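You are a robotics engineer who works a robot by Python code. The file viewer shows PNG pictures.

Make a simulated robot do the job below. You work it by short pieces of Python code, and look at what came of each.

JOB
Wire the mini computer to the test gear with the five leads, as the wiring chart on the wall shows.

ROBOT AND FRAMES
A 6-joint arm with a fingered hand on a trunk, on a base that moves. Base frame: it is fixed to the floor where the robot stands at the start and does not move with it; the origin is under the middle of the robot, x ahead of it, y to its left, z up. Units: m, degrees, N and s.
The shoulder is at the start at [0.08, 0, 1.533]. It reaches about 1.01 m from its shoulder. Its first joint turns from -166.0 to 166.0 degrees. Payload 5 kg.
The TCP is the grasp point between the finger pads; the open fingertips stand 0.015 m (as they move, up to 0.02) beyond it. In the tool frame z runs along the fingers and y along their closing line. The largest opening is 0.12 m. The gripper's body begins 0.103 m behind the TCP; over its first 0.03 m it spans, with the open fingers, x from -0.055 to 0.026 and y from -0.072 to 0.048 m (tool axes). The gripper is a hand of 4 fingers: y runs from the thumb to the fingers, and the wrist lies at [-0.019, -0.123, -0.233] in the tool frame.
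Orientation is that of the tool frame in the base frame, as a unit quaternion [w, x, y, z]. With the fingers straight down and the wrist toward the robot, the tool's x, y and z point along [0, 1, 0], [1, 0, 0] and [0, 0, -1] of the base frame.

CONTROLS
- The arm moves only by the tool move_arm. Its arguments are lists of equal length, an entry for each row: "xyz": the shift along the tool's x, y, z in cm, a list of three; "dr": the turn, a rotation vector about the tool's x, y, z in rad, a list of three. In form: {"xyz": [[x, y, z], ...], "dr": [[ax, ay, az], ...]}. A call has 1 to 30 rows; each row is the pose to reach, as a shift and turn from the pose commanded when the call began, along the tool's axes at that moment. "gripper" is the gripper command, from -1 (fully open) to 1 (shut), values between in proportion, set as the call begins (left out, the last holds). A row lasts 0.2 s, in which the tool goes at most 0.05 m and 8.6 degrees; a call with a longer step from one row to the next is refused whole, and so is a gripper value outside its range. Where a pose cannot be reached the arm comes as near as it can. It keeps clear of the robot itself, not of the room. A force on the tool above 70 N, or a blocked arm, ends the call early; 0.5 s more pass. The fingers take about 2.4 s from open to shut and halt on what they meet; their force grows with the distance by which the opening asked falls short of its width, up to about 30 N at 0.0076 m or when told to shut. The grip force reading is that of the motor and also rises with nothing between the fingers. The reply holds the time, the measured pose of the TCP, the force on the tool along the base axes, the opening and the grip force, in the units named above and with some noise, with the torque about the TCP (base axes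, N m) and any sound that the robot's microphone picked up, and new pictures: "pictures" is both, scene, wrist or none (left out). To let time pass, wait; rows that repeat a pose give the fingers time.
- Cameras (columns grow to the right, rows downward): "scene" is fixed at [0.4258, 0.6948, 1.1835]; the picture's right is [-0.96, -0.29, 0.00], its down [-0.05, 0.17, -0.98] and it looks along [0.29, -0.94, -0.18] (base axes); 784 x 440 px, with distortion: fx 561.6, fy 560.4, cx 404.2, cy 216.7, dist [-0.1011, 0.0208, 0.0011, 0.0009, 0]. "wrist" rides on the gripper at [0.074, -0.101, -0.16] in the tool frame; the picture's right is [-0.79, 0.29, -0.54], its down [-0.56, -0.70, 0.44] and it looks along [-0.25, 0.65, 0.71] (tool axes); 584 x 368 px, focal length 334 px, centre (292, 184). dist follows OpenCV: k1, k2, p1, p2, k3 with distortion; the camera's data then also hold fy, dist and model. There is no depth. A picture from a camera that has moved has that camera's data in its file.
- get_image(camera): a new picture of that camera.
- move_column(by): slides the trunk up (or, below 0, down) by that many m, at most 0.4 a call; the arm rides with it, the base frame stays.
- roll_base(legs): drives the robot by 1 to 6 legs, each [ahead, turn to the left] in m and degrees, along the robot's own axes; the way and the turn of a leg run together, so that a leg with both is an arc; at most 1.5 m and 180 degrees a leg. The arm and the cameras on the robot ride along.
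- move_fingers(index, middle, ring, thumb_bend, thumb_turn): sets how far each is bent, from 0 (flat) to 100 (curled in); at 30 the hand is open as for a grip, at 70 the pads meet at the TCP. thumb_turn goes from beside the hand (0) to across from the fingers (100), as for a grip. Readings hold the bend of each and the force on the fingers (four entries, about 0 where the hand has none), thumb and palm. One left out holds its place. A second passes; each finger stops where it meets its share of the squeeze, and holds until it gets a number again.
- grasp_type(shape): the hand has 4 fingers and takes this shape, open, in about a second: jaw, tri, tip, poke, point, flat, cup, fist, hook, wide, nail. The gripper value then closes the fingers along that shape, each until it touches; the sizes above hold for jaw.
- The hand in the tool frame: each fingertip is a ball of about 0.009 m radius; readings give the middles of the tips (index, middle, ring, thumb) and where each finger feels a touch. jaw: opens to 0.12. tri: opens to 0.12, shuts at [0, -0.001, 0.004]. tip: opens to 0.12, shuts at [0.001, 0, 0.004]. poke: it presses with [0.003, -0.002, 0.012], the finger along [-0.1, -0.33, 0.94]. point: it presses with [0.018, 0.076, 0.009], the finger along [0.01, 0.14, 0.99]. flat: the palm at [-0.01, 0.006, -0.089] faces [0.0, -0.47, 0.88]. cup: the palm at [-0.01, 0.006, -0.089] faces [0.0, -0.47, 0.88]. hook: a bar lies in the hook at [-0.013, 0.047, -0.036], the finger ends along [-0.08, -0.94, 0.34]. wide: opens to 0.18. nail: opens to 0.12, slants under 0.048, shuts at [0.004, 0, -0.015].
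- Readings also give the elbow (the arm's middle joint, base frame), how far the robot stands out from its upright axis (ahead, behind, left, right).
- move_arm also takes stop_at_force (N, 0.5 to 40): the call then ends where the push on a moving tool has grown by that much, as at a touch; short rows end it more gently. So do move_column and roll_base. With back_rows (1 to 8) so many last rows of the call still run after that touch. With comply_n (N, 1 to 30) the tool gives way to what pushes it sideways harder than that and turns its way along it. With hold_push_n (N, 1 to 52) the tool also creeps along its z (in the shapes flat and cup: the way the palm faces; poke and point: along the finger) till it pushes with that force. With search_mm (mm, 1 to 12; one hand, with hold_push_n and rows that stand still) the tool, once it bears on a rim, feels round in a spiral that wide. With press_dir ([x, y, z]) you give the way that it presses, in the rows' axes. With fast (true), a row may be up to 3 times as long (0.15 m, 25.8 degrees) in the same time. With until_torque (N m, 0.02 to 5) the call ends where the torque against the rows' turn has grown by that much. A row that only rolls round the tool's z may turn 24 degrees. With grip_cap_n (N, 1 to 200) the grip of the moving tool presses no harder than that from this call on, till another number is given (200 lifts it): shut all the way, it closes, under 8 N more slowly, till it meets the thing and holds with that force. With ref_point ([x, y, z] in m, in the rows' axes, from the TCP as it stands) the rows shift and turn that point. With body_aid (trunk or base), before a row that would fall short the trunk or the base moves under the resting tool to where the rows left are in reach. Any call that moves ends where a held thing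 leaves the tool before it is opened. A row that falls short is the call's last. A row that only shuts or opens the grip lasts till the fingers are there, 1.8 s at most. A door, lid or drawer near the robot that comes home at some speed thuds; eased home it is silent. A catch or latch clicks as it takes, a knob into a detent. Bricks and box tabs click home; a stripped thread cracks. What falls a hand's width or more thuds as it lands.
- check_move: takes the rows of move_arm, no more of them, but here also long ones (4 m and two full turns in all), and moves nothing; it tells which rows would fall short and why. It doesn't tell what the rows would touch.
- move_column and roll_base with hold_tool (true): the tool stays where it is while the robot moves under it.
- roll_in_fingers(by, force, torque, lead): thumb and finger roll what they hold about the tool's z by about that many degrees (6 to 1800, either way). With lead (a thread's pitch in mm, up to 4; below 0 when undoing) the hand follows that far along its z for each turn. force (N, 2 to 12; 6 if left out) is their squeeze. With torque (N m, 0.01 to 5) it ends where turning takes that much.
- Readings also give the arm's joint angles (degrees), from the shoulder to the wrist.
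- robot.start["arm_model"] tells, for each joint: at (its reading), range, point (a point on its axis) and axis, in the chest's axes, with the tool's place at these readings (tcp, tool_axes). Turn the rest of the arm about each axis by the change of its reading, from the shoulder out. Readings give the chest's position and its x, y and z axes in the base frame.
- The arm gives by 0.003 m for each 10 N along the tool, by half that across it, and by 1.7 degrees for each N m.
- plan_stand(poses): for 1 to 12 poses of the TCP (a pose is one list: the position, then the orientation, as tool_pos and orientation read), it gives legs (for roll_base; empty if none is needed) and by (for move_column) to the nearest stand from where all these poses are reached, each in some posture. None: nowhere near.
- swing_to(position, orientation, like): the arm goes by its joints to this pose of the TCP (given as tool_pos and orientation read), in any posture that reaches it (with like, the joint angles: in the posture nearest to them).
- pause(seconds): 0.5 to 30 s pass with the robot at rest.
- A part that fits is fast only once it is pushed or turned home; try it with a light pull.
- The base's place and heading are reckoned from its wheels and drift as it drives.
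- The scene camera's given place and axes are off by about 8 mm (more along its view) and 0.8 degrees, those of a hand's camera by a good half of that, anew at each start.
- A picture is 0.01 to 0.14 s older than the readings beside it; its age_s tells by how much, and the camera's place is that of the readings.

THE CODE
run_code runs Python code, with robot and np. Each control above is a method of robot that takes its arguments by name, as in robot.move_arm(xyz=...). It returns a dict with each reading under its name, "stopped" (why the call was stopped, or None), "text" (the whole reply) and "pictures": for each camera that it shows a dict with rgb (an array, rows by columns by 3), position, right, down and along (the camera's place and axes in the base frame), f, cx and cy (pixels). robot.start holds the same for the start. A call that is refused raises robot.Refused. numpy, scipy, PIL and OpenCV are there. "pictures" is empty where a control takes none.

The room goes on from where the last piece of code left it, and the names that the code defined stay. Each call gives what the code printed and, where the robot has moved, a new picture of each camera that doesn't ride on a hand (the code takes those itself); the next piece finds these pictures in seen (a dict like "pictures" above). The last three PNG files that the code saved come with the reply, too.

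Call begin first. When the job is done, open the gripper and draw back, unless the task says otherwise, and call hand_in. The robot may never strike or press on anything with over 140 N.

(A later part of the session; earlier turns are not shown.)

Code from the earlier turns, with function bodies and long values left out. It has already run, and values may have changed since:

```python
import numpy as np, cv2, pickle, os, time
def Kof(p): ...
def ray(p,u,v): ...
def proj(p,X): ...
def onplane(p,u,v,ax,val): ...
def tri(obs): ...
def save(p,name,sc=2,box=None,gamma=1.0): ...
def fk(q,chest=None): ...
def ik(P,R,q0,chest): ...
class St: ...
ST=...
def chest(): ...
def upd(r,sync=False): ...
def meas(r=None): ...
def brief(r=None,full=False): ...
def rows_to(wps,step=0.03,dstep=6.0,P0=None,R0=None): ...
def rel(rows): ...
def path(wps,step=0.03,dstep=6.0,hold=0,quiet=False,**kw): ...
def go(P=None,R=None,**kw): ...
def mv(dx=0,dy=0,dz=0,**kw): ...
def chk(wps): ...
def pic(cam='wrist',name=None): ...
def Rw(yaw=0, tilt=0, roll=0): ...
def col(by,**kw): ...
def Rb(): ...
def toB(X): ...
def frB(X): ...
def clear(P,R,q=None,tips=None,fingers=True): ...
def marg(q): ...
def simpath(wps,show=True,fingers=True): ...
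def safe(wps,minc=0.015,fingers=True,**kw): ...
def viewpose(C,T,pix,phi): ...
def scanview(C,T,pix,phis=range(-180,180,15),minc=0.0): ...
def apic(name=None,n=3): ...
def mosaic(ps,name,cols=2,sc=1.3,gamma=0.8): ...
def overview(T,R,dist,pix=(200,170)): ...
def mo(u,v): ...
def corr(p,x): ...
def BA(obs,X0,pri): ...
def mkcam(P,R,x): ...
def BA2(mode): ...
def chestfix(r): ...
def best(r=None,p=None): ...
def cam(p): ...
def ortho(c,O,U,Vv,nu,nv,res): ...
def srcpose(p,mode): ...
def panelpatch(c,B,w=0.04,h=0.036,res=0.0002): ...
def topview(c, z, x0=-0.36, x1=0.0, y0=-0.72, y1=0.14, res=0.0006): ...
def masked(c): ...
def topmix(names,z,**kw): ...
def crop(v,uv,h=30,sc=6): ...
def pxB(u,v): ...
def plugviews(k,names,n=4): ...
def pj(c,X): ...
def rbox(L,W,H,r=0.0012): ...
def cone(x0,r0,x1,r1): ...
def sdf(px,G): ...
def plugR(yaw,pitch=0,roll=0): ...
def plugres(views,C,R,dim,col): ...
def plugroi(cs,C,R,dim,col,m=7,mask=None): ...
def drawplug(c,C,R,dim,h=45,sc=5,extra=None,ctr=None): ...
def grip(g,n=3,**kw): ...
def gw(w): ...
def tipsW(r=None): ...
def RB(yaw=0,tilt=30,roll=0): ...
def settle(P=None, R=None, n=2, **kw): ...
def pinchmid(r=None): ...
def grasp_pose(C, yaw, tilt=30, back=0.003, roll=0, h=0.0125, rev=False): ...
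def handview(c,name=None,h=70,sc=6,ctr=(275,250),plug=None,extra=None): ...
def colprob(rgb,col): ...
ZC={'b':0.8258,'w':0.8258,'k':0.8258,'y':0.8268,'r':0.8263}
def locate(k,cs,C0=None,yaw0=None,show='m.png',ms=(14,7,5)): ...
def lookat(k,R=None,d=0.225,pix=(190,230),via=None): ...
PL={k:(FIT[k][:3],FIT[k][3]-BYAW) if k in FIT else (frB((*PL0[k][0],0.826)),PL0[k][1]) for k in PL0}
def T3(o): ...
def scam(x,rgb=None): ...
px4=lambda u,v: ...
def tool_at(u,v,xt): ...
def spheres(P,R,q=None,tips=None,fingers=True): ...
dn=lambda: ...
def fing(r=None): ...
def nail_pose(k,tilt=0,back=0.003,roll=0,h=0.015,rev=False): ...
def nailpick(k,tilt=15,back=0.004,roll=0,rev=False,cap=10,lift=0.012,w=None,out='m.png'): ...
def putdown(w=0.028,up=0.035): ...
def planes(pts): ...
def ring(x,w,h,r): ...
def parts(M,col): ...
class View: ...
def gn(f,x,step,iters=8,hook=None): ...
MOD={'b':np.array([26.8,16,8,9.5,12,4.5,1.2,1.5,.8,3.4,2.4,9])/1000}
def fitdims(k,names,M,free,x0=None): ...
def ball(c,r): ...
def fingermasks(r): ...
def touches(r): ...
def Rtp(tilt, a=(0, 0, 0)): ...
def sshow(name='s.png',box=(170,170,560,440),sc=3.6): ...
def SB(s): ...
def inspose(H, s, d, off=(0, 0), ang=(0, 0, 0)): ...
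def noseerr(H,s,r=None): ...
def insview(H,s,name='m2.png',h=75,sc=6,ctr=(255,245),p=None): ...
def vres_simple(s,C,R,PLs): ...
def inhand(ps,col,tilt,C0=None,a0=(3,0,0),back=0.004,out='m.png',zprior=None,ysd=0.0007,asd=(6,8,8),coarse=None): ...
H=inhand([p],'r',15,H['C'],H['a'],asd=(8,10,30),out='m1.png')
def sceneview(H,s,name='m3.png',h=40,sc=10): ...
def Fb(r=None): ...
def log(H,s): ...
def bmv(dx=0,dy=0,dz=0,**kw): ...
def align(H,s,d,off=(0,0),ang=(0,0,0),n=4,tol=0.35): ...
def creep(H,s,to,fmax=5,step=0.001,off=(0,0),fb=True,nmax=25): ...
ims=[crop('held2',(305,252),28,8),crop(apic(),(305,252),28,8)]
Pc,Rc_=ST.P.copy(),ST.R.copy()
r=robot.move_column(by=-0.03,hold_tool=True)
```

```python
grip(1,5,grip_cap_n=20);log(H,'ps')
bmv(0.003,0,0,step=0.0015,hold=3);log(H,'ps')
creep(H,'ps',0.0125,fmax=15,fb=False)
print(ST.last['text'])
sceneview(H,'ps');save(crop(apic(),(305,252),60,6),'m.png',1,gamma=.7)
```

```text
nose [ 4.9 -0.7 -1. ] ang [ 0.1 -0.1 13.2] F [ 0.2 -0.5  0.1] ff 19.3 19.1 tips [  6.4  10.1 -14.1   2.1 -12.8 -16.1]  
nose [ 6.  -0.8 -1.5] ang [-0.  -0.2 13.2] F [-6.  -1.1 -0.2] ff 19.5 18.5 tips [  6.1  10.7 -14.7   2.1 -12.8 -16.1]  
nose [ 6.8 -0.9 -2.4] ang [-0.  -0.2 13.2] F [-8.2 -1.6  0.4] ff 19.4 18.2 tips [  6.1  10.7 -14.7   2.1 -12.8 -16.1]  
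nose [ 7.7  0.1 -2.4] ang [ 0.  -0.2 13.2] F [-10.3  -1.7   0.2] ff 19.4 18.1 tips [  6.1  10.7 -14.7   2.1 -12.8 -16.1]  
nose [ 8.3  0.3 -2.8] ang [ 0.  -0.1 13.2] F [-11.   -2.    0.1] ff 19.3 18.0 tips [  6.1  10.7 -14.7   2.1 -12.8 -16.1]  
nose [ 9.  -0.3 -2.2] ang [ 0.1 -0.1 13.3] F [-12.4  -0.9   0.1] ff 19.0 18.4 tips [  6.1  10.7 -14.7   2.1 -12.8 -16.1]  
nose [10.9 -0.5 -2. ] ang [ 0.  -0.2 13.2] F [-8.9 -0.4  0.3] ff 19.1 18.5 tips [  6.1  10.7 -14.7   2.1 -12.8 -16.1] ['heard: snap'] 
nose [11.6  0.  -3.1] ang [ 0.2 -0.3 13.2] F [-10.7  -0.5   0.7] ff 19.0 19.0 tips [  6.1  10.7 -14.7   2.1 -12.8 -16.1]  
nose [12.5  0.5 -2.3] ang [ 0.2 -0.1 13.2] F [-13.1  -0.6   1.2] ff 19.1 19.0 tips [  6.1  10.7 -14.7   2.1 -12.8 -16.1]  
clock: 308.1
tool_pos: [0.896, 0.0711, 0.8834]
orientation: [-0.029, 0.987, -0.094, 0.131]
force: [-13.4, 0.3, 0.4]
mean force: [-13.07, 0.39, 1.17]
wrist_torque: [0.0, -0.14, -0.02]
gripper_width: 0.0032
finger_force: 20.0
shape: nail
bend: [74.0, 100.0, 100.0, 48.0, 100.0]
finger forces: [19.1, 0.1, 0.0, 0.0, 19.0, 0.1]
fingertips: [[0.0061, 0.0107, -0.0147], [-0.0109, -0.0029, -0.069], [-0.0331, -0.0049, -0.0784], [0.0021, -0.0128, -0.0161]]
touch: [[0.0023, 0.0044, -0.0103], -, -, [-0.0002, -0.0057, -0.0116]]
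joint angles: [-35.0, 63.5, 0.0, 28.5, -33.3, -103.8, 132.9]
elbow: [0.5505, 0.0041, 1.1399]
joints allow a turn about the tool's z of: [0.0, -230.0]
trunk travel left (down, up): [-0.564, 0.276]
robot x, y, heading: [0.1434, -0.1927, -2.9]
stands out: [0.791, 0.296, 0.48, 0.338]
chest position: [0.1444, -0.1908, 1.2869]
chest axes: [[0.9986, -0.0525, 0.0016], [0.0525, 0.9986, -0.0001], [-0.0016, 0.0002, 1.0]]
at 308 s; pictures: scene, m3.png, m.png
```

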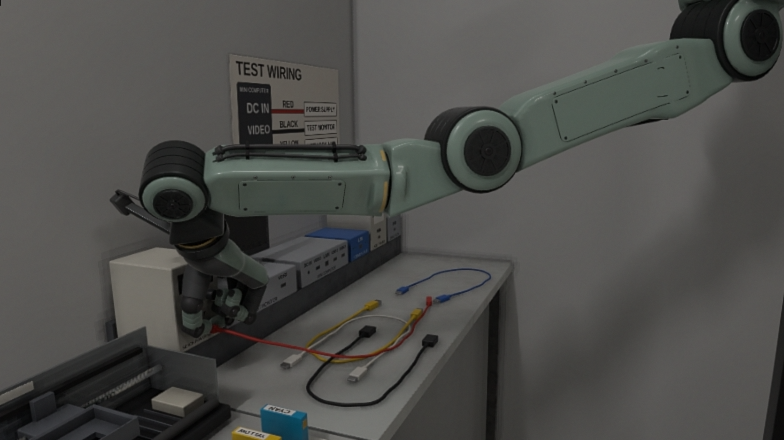

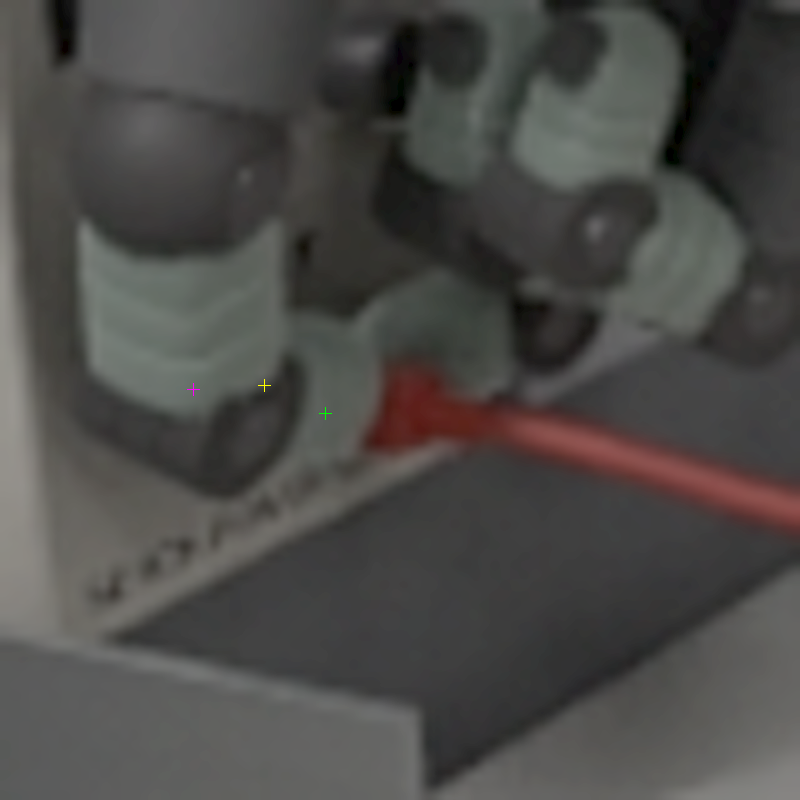

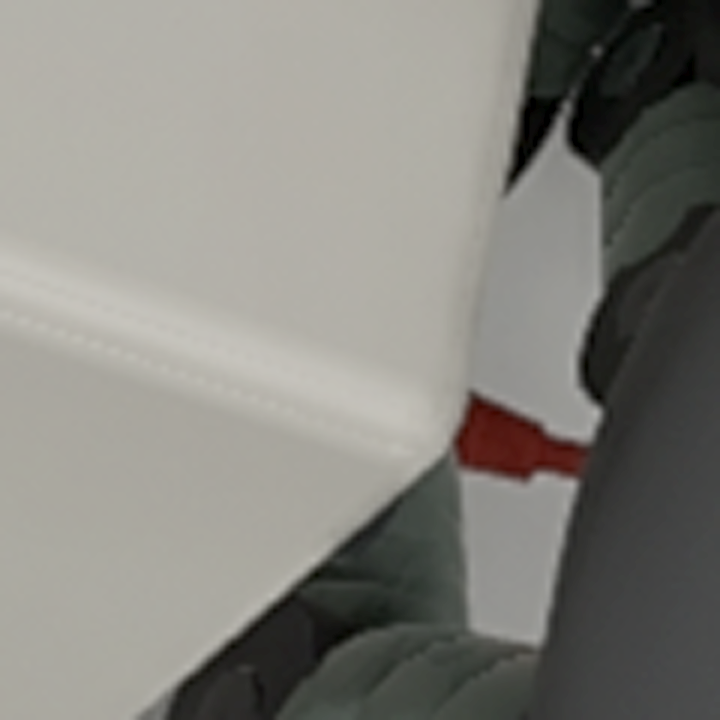

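```python
bmv(-0.0055,0,0,step=0.002,hold=3);log(H,'ps')
grip(gw(0.02),6);log(H,'ps')
bmv(-0.012,0,0.001,step=0.004);bmv(-0.012,0,0.012,step=0.005,hold=1);log(H,'ps')
r=robot.move_column(by=0.08);upd(r,True);brief()
r=robot.move_column(by=0.089,hold_tool=True);upd(r,True);brief();print(r['trunk travel left (down, up)'])
safe([(frB((-0.11,0.0,0.97)),RB(15,35))],minc=0.005)
save(apic(),'w.png',gamma=.8);sshow()
```

```text
nose [10.1  0.3 -1.9] ang [ 0.2 -0.1 13.2] F [-2.5  1.3  0.3] ff 18.6 19.8 tips [  5.9  10.2 -13.9   2.6 -14.6 -18. ]  
nose [11.3 -1.  -1.3] ang [ 0.  -0.1 13.2] F [-0.7  0.   0.3] ff 0.1 0.0 tips [  3.4  20.  -14.    3.5 -19.7 -16. ]  
nose [-13.4  -0.1  11.2] ang [ 0.1  0.  13.4] F [ 0.1 -0.8  0. ] ff 0.0 0.1 tips [  3.4  20.  -14.    3.5 -19.7 -16. ]  
t 315.5 P [0.871  0.0715 0.9753] dP [0. 0. 0.] dR [0. 0. 0.] F [0.0, 0.6, -0.1] w 0.0204 ff [0.0, 0.0, 0.0, 0.0, 0.0, 0.0] q [-36.2, 56.4, 0.0, 45.7, -35.0, -112.9, 128.1]  
t 317.3 P [0.8699 0.0738 0.9765] dP [0. 0. 0.] dR [0. 0. 0.] F [0.1, -0.1, 0.7] w 0.0204 ff [0.0, 0.0, 0.1, 0.0, 0.1, 0.0] q [-36.3, 57.7, 0.0, 28.3, -32.4, -99.5, 137.4]  
[-0.733, 0.107]
sim: clear (0.0576, 'dip', 'ps') margin 10.9 err 0.0 q [-40.  18.   0.  90. -48. -94. 118.]
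t 319.1 P [0.7971 0.0086 0.9712] dP [ 0.263  -0.0935  1.2   ] dR [0.4 0.1 0.1] F [0.1, 0.4, -0.9] w 0.0204 ff [0.0, 0.1, 0.1, 0.0, 0.0, 0.1] q [-39.3, 18.3, 0.0, 90.5, -47.7, -93.8, 117.8]  
   >> joints allow a turn about the tool's z of: [60.0, -260.0]
at 319 s; pictures: scene, w.png, s.png
```

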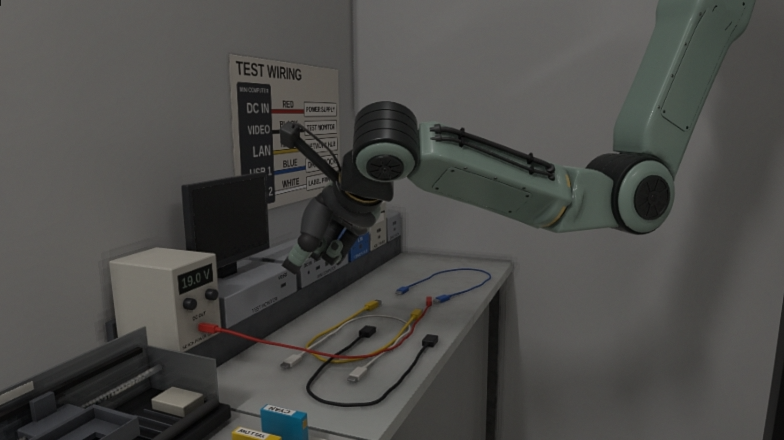

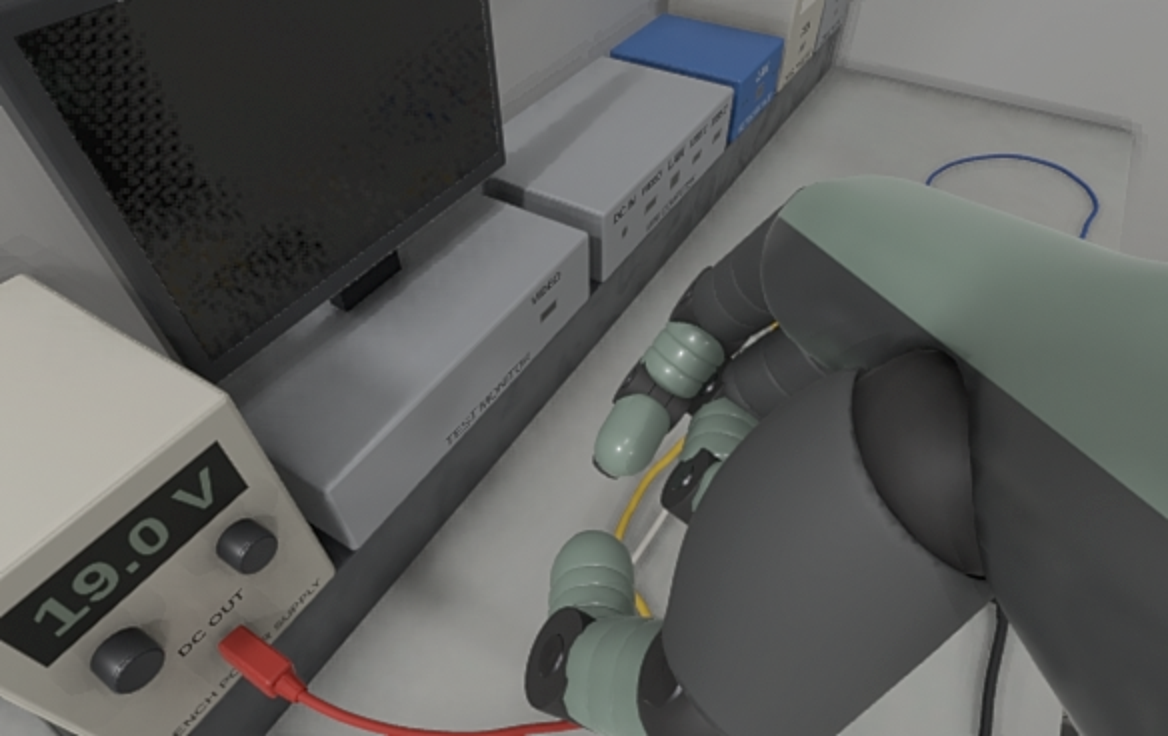

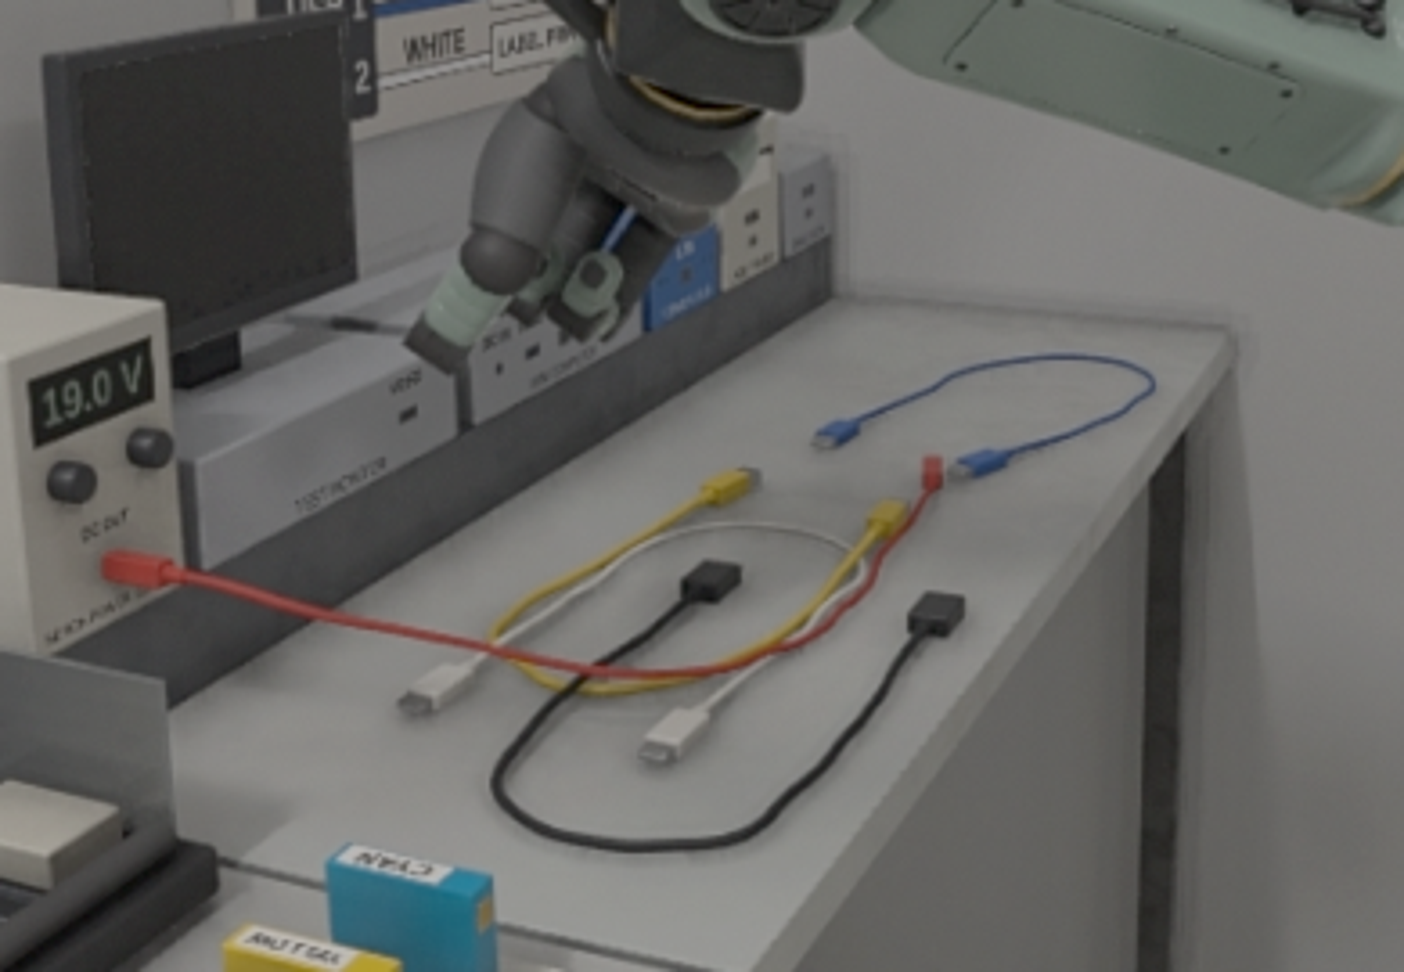

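```python
src=r'''
def seatfit(cs,s,col,gap=0.0,roll=0,out='m1.png',hm=True,asd=(3,3,3),masks=()):
    M=MOD[col];PLs=[planes(p) for p in parts(M,col)];S=SB(s)
    # x: body front centre (bench, from the socket), yaw pitch roll
    def pose(x):
        R=Rb()@plugR(*x[3:]);return frB(S+x[:3])-R@[M[0]/2,0,0],R
    x=np.r_[-gap,0,0,0,0,roll];front=[frB(S+np.array([[0.0,sy*.03,sz*.03] for sy in(1,-1) for sz in(1,-1)]))]
    PLs[1]=planes(rbox(.002,.002,.002,.0005)) if gap<0.002 else PLs[1]
    for mg,simple in((6,True),(4,False)):
        vs_=[View(c,*pose(x),M,col,mg,masks,hm=hm) for c in cs]
        f=lambda x:np.r_[np.concatenate([(vres_simple(v,*pose(x),PLs)/2.4 if simple else v.res(*pose(x),PLs)) for v in vs_])/25,x[1:3]/0.0005,(x[3:]-[0,0,roll])/np.array(asd)]
        x,sd,rr=gn(f,x,[.00025]*3+[.7]*3,6,lambda x:[v.reweight(*pose(x),PLs,10) for v in vs_])
    print('seat',s,'front',(x[:3]*1000).round(1),'ypr',x[3:].round(1))
    if out: mosaic([v.show(*pose(x),M,col,6) for v in vs_],out,1,0.9,1)
    return pose(x)
def survey(ys=(0.0,-0.2,-0.42),z=0.985,out='m.png'):
    names=[]
    for y in ys:
        safe([(frB((-0.25,y-0.06,z)),RB(65,12))],hold=2,quiet=True,minc=0.02);n='sv%d'%(ST.n+1);apic(n,2);names.append(n)
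    ST.sv=names;im=topmix(names,0.826);im=(255*(im/255.)**0.8).astype(np.uint8)
    for y in np.arange(0.1,-0.71,-0.1): cv2.putText(im,'%.1f'%y,(int((0.14-y)/.0006)-12,595),0,0.5,(0,255,0));cv2.line(im,(int((0.14-y)/.0006),565),(int((0.14-y)/.0006),580),(0,255,0))
    for x in(-0.1,-0.2,-0.3): cv2.putText(im,'%.1f'%x,(2,int(-x/.0006)+4),0,0.5,(0,255,0))
    save(im,out,1)
def setpl(k,u,v,yaw): PL[k]=(frB((-v*0.0006,0.14-u*0.0006,ZC[k[0]])),yaw)
'''
open('lib14.py','w').write(src); exec(src)
seatfit([cam(ST.n-2)],'ps','r',roll=13,asd=(3,3,15))
survey()
```

```text
seat ps front [1.5 1.1 0.1] ypr [ 0.1  1.5 12.3]
sim: clear (0.1301, 'dip', 'monb') margin 20.1 err 0.0 q [-32.  -2.   0. 127. -25. -94.  53.]
sim: clear (0.1704, 'idx', 'table') margin 12.8 err 0.0 q [  6.  -9.   0. 134.  -3. -87.  24.]
sim: clear (0.1387, 'mcpR', 'side') margin 13.5 err 0.0 q [ 43.   3.   0. 121.  19. -90.  -6.]
at 326 s; pictures: scene, m1.png, m.png
```

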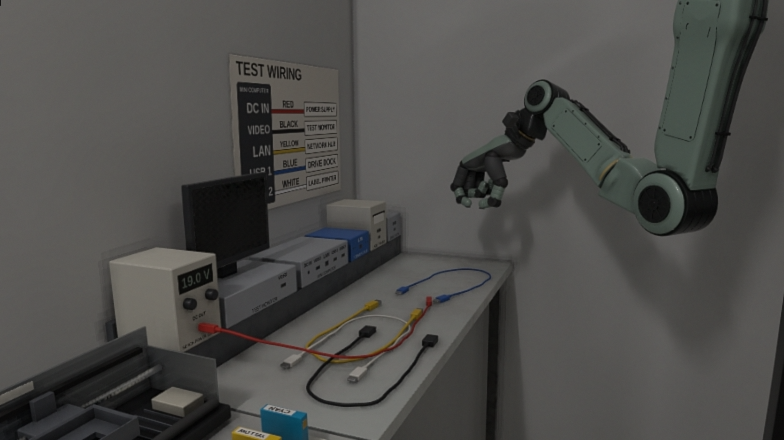

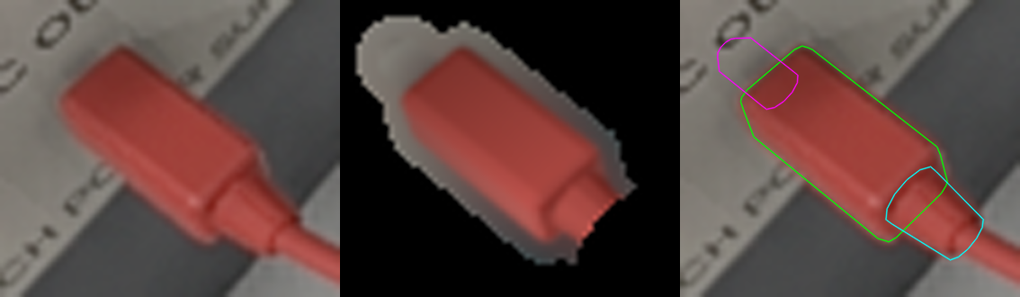

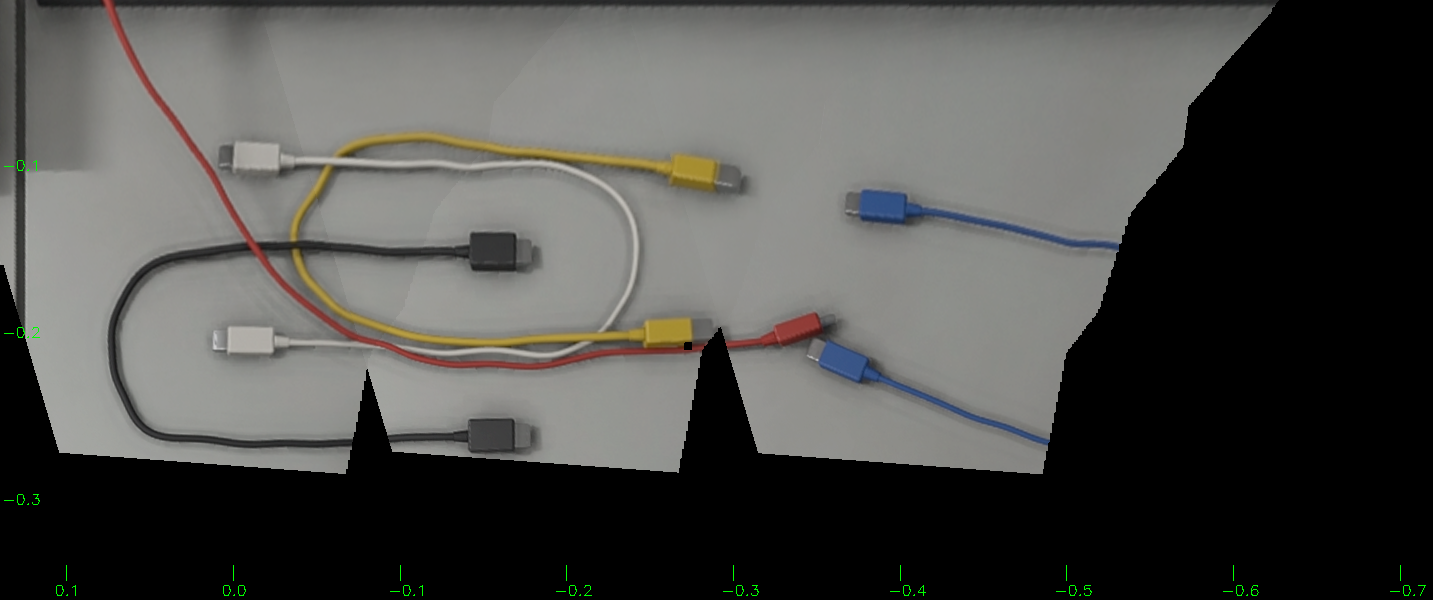

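```python
setpl('r1',797,328,-72);setpl('b1',884,206,86);setpl('b2',843,360,69);setpl('y2',668,332,-89);setpl('y1',692,172,-99);setpl('w1',256,158,90);setpl('w2',251,340,90)
upd(robot.grasp_type(shape='tip'));grip(gw(0.014),10,grip_cap_n=200);fing()
Rt=RB(-3,30,-3);m=pinchmid()
def tipat(B,R): return frB(B)-R@pinchmid()
safe([(tipat((-0.1,-0.58,0.93),Rt),Rt),(tipat((-0.04,-0.635,0.896),Rt),Rt)],hold=2,minc=0.005)
for i in range(14):
    bmv(0,-0.002,0,hold=3);T=toB(tipsW());print(((T[0]+T[3])/2).round(4),Fb().round(1),ST.last['finger forces'])
    if Fb()[1]>1.3 or max(ST.last['finger forces'])>0.7 or (T[0]+T[3])[1]/2<-0.657: break
print(ST.last['text']);save(apic(),'w.png',gamma=.8)
bmv(0,0.02,0,step=0.005)
```

```text
tips [0.0021, 0.0159, 0.0049] [-0.0009, -0.0172, 0.0028] ff [0.0, 0.0, 0.0, 0.0, 0.0, 0.0] w 0.0143 [] 
sim: clear (0.0228, 'pip', 'side') margin 28.2 err 0.0 q [ 28.  26.   0.  68. -31. -54.  85.]
t 334.9 P [ 0.8157 -0.6331  0.8976] dP [ 1.7547 -3.0819 -1.4641] dR [0.  0.2 0.1] F [-0.3, -0.2, -0.7] w 0.0143 ff [0.0, 0.1, 0.1, 0.0, 0.1, 0.0] q [28.4, 26.0, 0.0, 67.1, -31.2, -54.2, 85.0]  
   >> mean force: [0.6, -0.16, -0.56]
   >> joints allow a turn about the tool's z of: [70.0, -40.0]
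[-0.0394 -0.6405  0.8958] [ 0.2 -0.2 -0.5] [0.0, 0.1, 0.0, 0.0, 0.0, 0.0]
[-0.0397 -0.6412  0.895 ] [ 0.3  0.1 -0.1] [0.1, 0.0, 0.0, 0.0, 0.0, 0.0]
[-0.0386 -0.6429  0.8949] [-0.1 -0.3 -0. ] [0.0, 0.1, 0.1, 0.0, 0.1, 0.0]
[-0.0392 -0.645   0.895 ] [0.1 0.3 0. ] [0.0, 0.0, 0.0, 0.0, 0.0, 0.1]
[-0.0392 -0.6473  0.8958] [-0.2 -0.1 -0.1] [0.0, 0.1, 0.0, 0.0, 0.0, 0.1]
[-0.0395 -0.6493  0.8956] [-0.2 -0.1  0.1] [0.0, 0.0, 0.1, 0.1, 0.0, 0.0]
[-0.04   -0.6502  0.8945] [-0.  -0.  -0.2] [0.1, 0.1, 0.0, 0.0, 0.0, 0.0]
[-0.0393 -0.6514  0.896 ] [-0.2  0.1 -0.6] [0.0, 0.1, 0.0, 0.0, 0.1, 0.0]
[-0.0393 -0.6536  0.8962] [-0.2 -0.2 -0.2] [0.1, 0.1, 0.0, 0.0, 0.1, 0.1]
[-0.0389 -0.6548  0.896 ] [-0.2  0.1 -0.1] [0.1, 0.0, 0.1, 0.1, 0.1, 0.0]
[-0.0395 -0.6582  0.8961] [-0.1 -0.3 -0.1] [0.0, 0.0, 0.0, 0.0, 0.0, 0.1]
clock: 344.7
tool_pos: [0.8128, -0.6529, 0.899]
orientation: [0.042, 0.964, -0.056, 0.256]
force: [-1.0, 0.0, -0.2]
mean force: [-0.1, -0.3, -0.11]
wrist_torque: [0.02, -0.02, -0.03]
gripper_width: 0.0143
finger_force: 0.1
shape: tip
bend: [64.0, 93.0, 95.0, 65.0, 100.0]
finger forces: [0.0, 0.0, 0.0, 0.0, 0.0, 0.1]
fingertips: [[0.0021, 0.0159, 0.0049], [-0.0116, -0.0035, -0.0549], [-0.033, -0.0077, -0.0652], [-0.0009, -0.0172, 0.0028]]
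joint angles: [30.2, 27.7, 0.0, 64.5, -30.4, -52.4, 83.7]
elbow: [0.4128, -0.3147, 1.1087]
joints allow a turn about the tool's z of: [60.0, -40.0]
trunk travel left (down, up): [-0.733, 0.107]
robot x, y, heading: [0.1435, -0.1927, -2.9]
stands out: [0.708, 0.296, 0.338, 0.475]
chest position: [0.146, -0.1913, 1.4533]
chest axes: [[0.9986, -0.0526, -0.0001], [0.0526, 0.9986, 0.0], [0.0001, 0.0, 1.0]]
at 346 s; pictures: scene, w.png
```

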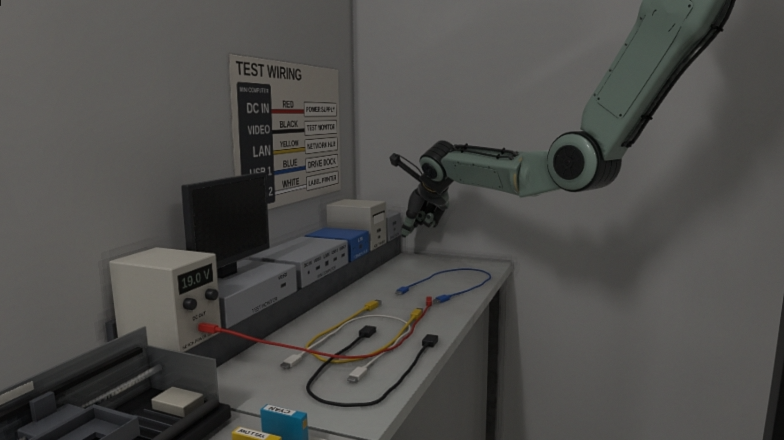

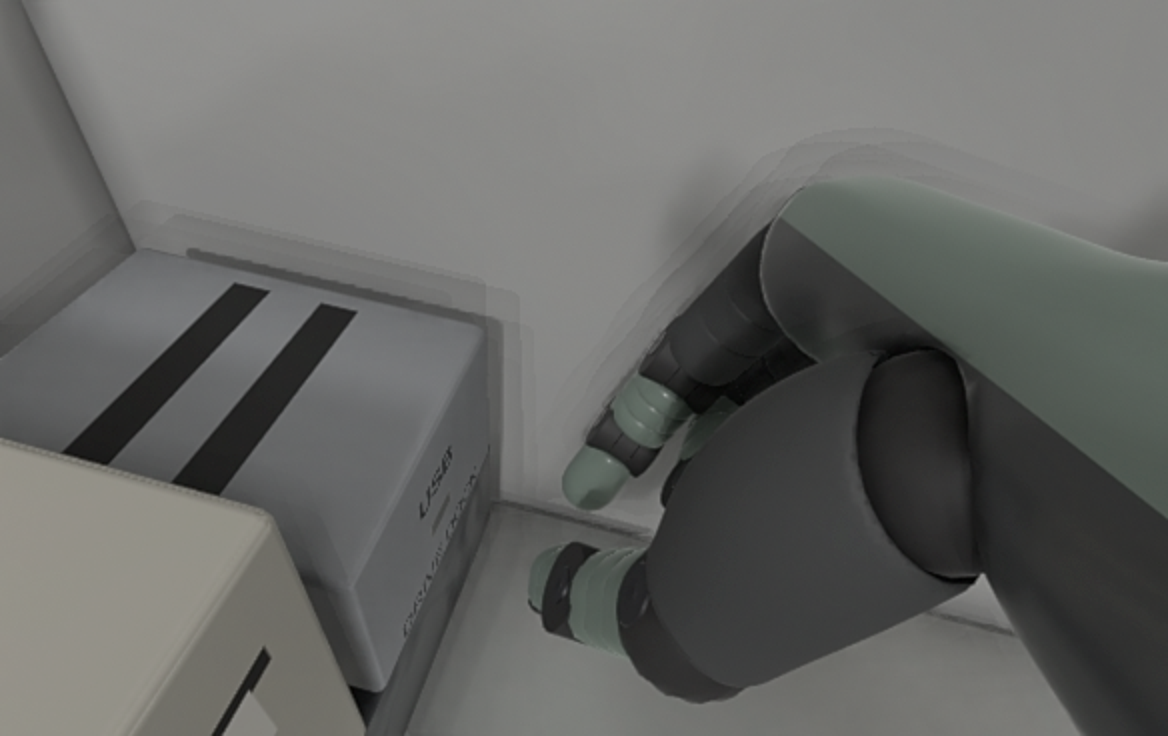

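```python
safe([(frB((-0.11,-0.55,0.93)),RB(10,25))],quiet=True,minc=0.005)
upd(robot.grasp_type(shape='nail'));grip(gw(0.027),10,grip_cap_n=200)
c=lookat('b1',RB(86,15));locate('b1',[c],show=None)
nailpick('b1',15,0.002,cap=14)
```

```text
sim: clear (0.0452, 'mcpR', 'side') margin 46.8 err 0.0 q [ 27.  13.   0.  95. -18. -68.  64.]
sim: clear (0.0507, 'thumb', 'table') margin 41.8 err 0.0 q [ 37.  16.   0.  83.  31. -73. -28.]
b1 [-0.1231 -0.3897  0.826 ] 84.6 res 0.117
sim: clear (0.0243, 'thumb', 'table') margin 45.2 err 0.0 q [ 29.  12.   0.  84.  27. -66. -21.]
  tips [0.0044, 0.0227, -0.0153] [0.003, -0.0233, -0.0171] ff [1.5, 0.0, 0.0, 0.1, 1.8, 0.1] w 0.0271 ['touch: [[-0.0022, 0.016, -0.0072], -, -, [-0.0022, -0.0199, -0.007]]'] 
  z [0.83   0.8313]
  tips [0.0051, 0.0122, -0.0147] [0.003, -0.0183, -0.018] ff [5.1, 0.0, 0.0, 0.1, 5.3, 0.1] w 0.013 ['touch: [[0.002, 0.0088, -0.0119], -, -, [0.0011, -0.0112, -0.0149]]'] 
  z [0.8276 0.8303]
  tips [0.0046, 0.0128, -0.0141] [0.0034, -0.0187, -0.017] ff [2.5, 0.1, 0.1, 0.1, 2.4, 0.0] w 0.0104 ['touch: [[0.0038, 0.0055, -0.0147], -, -, [0.003, -0.0104, -0.0149]]'] 
  tips [0.0046, 0.0128, -0.0141] [0.0029, -0.0167, -0.0166] ff [6.1, 0.1, 0.0, 0.0, 6.2, 0.1] w 0.0097 ['touch: [[0.0025, 0.0052, -0.0117], -, -, [0.0031, -0.0097, -0.0147]]']
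at 365 s; pictures: scene, m.png
```

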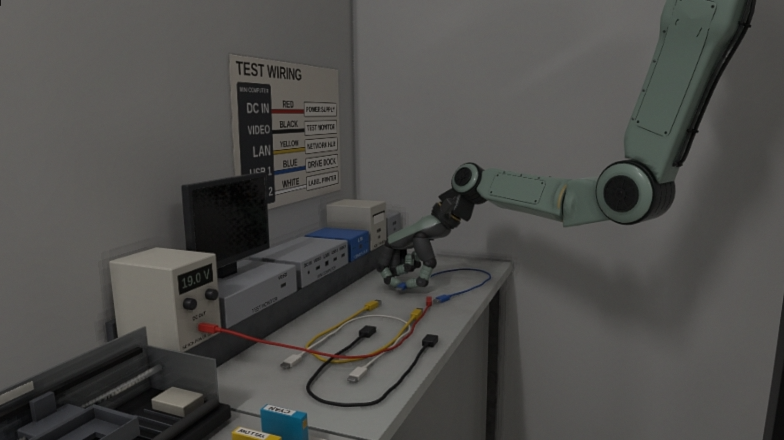

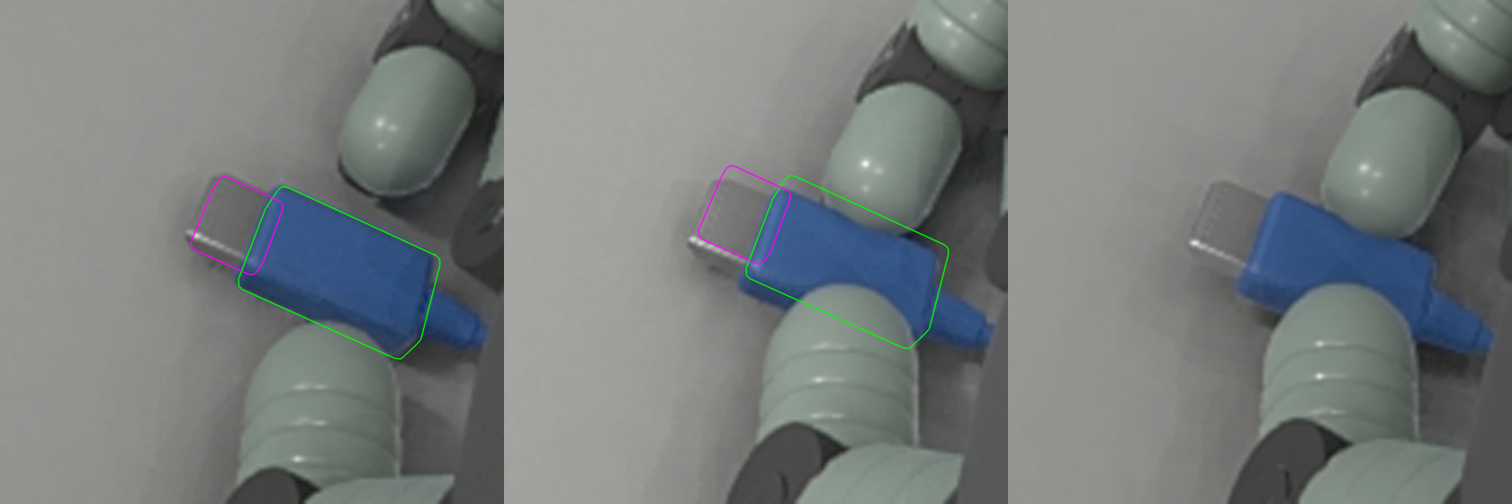

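```python
grip(1,10,grip_cap_n=15);fing();print(ST.last['finger_force'])
safe([(frB((-0.115,-0.39,0.88)),RB(80,15)),(frB((-0.075,-0.44,0.89)),RB(40,15))],step=0.012,dstep=5,hold=1,minc=0.005);fing()
sshow('s1.png',box=(340,200,560,360),sc=4)
safe([(frB((-0.065,-0.545,0.885)),RB(0,15))],step=0.012,dstep=5,hold=1,minc=0.005);fing()
sshow(box=(340,200,560,360),sc=4)
H=inhand([apic('held')],'b',15,back=0.002)
```

```text
tips [0.0046, 0.0128, -0.0141] [0.0035, -0.0182, -0.0166] ff [6.5, 0.0, 0.1, 0.1, 6.6, 0.0] w 0.0097 ['touch: [[0.0024, 0.0054, -0.012], -, -, [0.003, -0.0096, -0.0156]]'] 
6.7
sim: clear (0.0331, 'pip', 'pc') margin 44.8 err 0.0 q [ 20.  14.   0.  90.  -9. -65.  38.]
t 369.9 P [ 0.7976 -0.4307  0.8897] dP [ 0.6463  1.9964 -0.3   ] dR [ 0.4 -0.1  0.5] F [0.6, -0.4, -0.4] w 0.0097 ff [6.5, 0.1, 0.2, 0.0, 6.5, 0.0] q [20.0, 13.7, 0.0, 90.0, -8.3, -65.2, 37.2]  
   >> touch: [[0.002, 0.0053, -0.0125], -, -, [0.002, -0.0103, -0.0151]]
   >> joints allow a turn about the tool's z of: [120.0, -130.0]
  tips [0.0046, 0.0128, -0.0141] [0.0035, -0.0182, -0.0166] ff [6.5, 0.1, 0.2, 0.0, 6.5, 0.0] w 0.0097 ['touch: [[0.002, 0.0053, -0.0125], -, -, [0.002, -0.0103, -0.0151]]'] 
sim: clear (0.037, 'pip', 'prn') margin 41.7 err 0.0 q [ 20.  25.   0.  73. -32. -73.  79.]
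t 372.2 P [ 0.7973 -0.5382  0.8835] dP [-1.3241 -0.0417 -1.5   ] dR [ 0.2 -0.1  0.2] F [0.5, -0.3, -0.4] w 0.0096 ff [6.4, 0.0, 0.0, 0.0, 6.6, 0.1] q [20.2, 24.5, 0.0, 72.8, -31.4, -73.3, 79.0]  
   >> touch: [[0.0034, 0.006, -0.0126], -, -, [0.003, -0.01, -0.0139]]
   >> joints allow a turn about the tool's z of: [60.0, -150.0]
  tips [0.0046, 0.0128, -0.0141] [0.0044, -0.0182, -0.0172] ff [6.4, 0.0, 0.0, 0.0, 6.6, 0.1] w 0.0096 ['touch: [[0.0034, 0.006, -0.0126], -, -, [0.003, -0.01, -0.0139]]'] 
inhand C [  5.3  -2.5 -10. ] ypr [ 0.2  1.1 -1.9] sd [0.1 0.1 0.2 0.3 0.4 0.7] nose [27.3 -2.5 -4.5] pinch in plug [-2.2 -0.1  5.3] res 3.93
at 372 s; pictures: scene, s1.png, s.png, m.png
```

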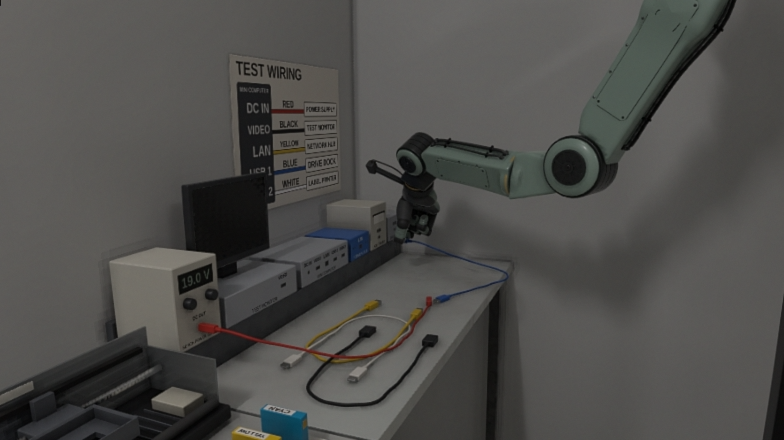

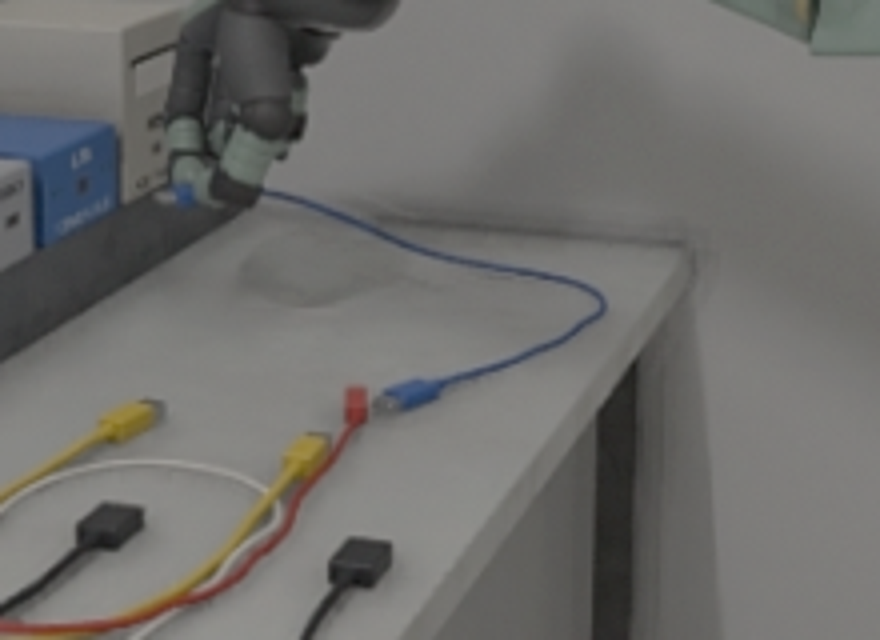

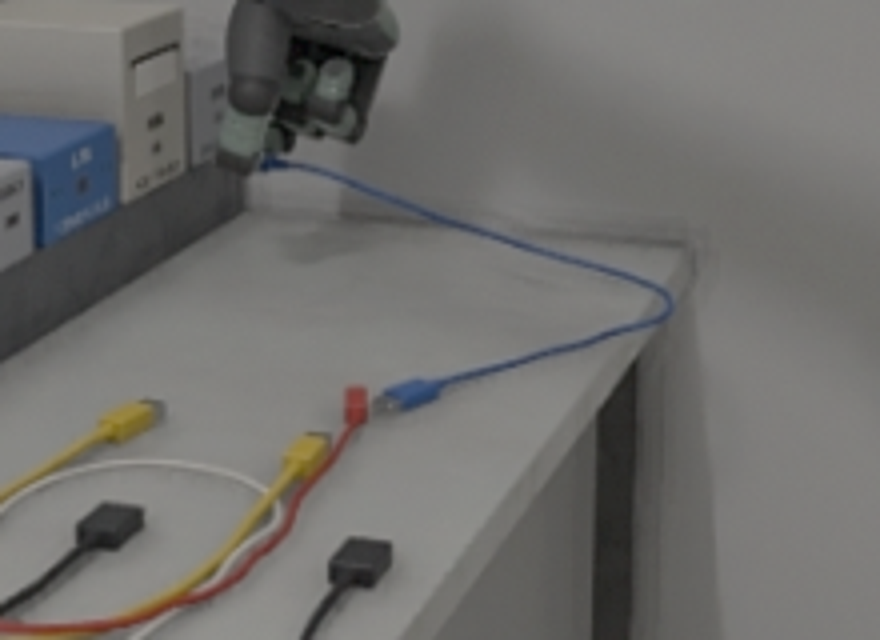

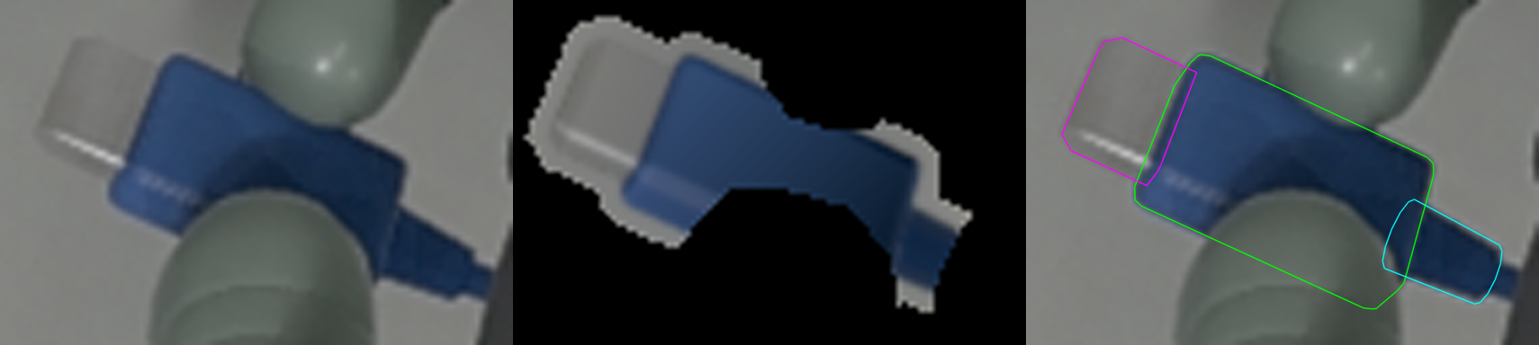

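```python
P,R=inspose(H,'prn',-0.015);print(clear(*inspose(H,'prn',0.006)))
safe([(P,R)],step=0.01,hold=2,minc=0.004,quiet=True)
H=inhand([apic('held')],'b',15,H['C'],H['a'],out='m1.png')
align(H,'prn',-0.003)
creep(H,'prn',0.0055,fmax=4.5)
insview(H,'prn',h=70,sc=6,ctr=(265,245));
```

```text
(0.0072, 'dip', 'prn')
sim: clear (0.0282, 'dip', 'prn') margin 42.7 err 0.0 q [ 21.  30.   0.  64. -30. -72.  79.]
inhand C [  5.3  -2.5 -10. ] ypr [ 0.1  1.1 -2.3] sd [0.1 0.1 0.2 0.3 0.5 0.7] nose [27.3 -2.5 -4.5] pinch in plug [-2.2 -0.2  5.3] res 3.92
nose [-2.3  0.   0.2] ang [0.2 0.3 0.2] F [-0.   0.2  0.3] ff 6.4 6.3 tips [  4.6  12.8 -14.1   4.4 -18.2 -17.2]  
nose [-2.   0.1 -1.4] ang [0.2 0.2 0.2] F [-0.1  0.1 -0.3] ff 6.5 6.5 tips [  4.6  12.8 -14.1   4.4 -18.2 -17.2]  
nose [-0.  -0.6  0.4] ang [0.2 0.2 0.2] F [ 0.1 -0.1 -0.1] ff 6.3 6.5 tips [  4.6  12.8 -14.1   3.5 -18.2 -16.4]  
nose [-0.  -0.6  0.4] ang [0.2 0.2 0.2] F [-0.1  0.1 -0.4] ff 6.3 6.3 tips [  4.6  12.8 -14.1   3.5 -18.2 -16.4]  
nose [1.5 0.  0.3] ang [0.2 0.3 0.2] F [-0.2  0.1 -0.1] ff 6.1 6.3 tips [  4.6  12.8 -14.1   3.5 -18.2 -16.4]  
nose [1.9 0.8 1.1] ang [0.2 0.3 0.2] F [-1.2 -0.2 -0.3] ff 6.3 6.0 tips [  4.6  12.8 -14.1   3.5 -18.2 -16.4]  
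nose [2.4 0.6 0.2] ang [0.2 0.3 0.3] F [-2.2 -0.9 -0.1] ff 12.8 11.2 tips [  4.6  12.8 -14.1   2.8 -17.  -17.6]  
nose [2.5 0.2 0. ] ang [0.1 0.2 0.2] F [-4.5 -1.8 -0.4] ff 14.0 12.0 tips [  5.8  12.2 -13.4   2.8 -17.  -17.6]
at 383 s; pictures: scene, m1.png, m2.png
```

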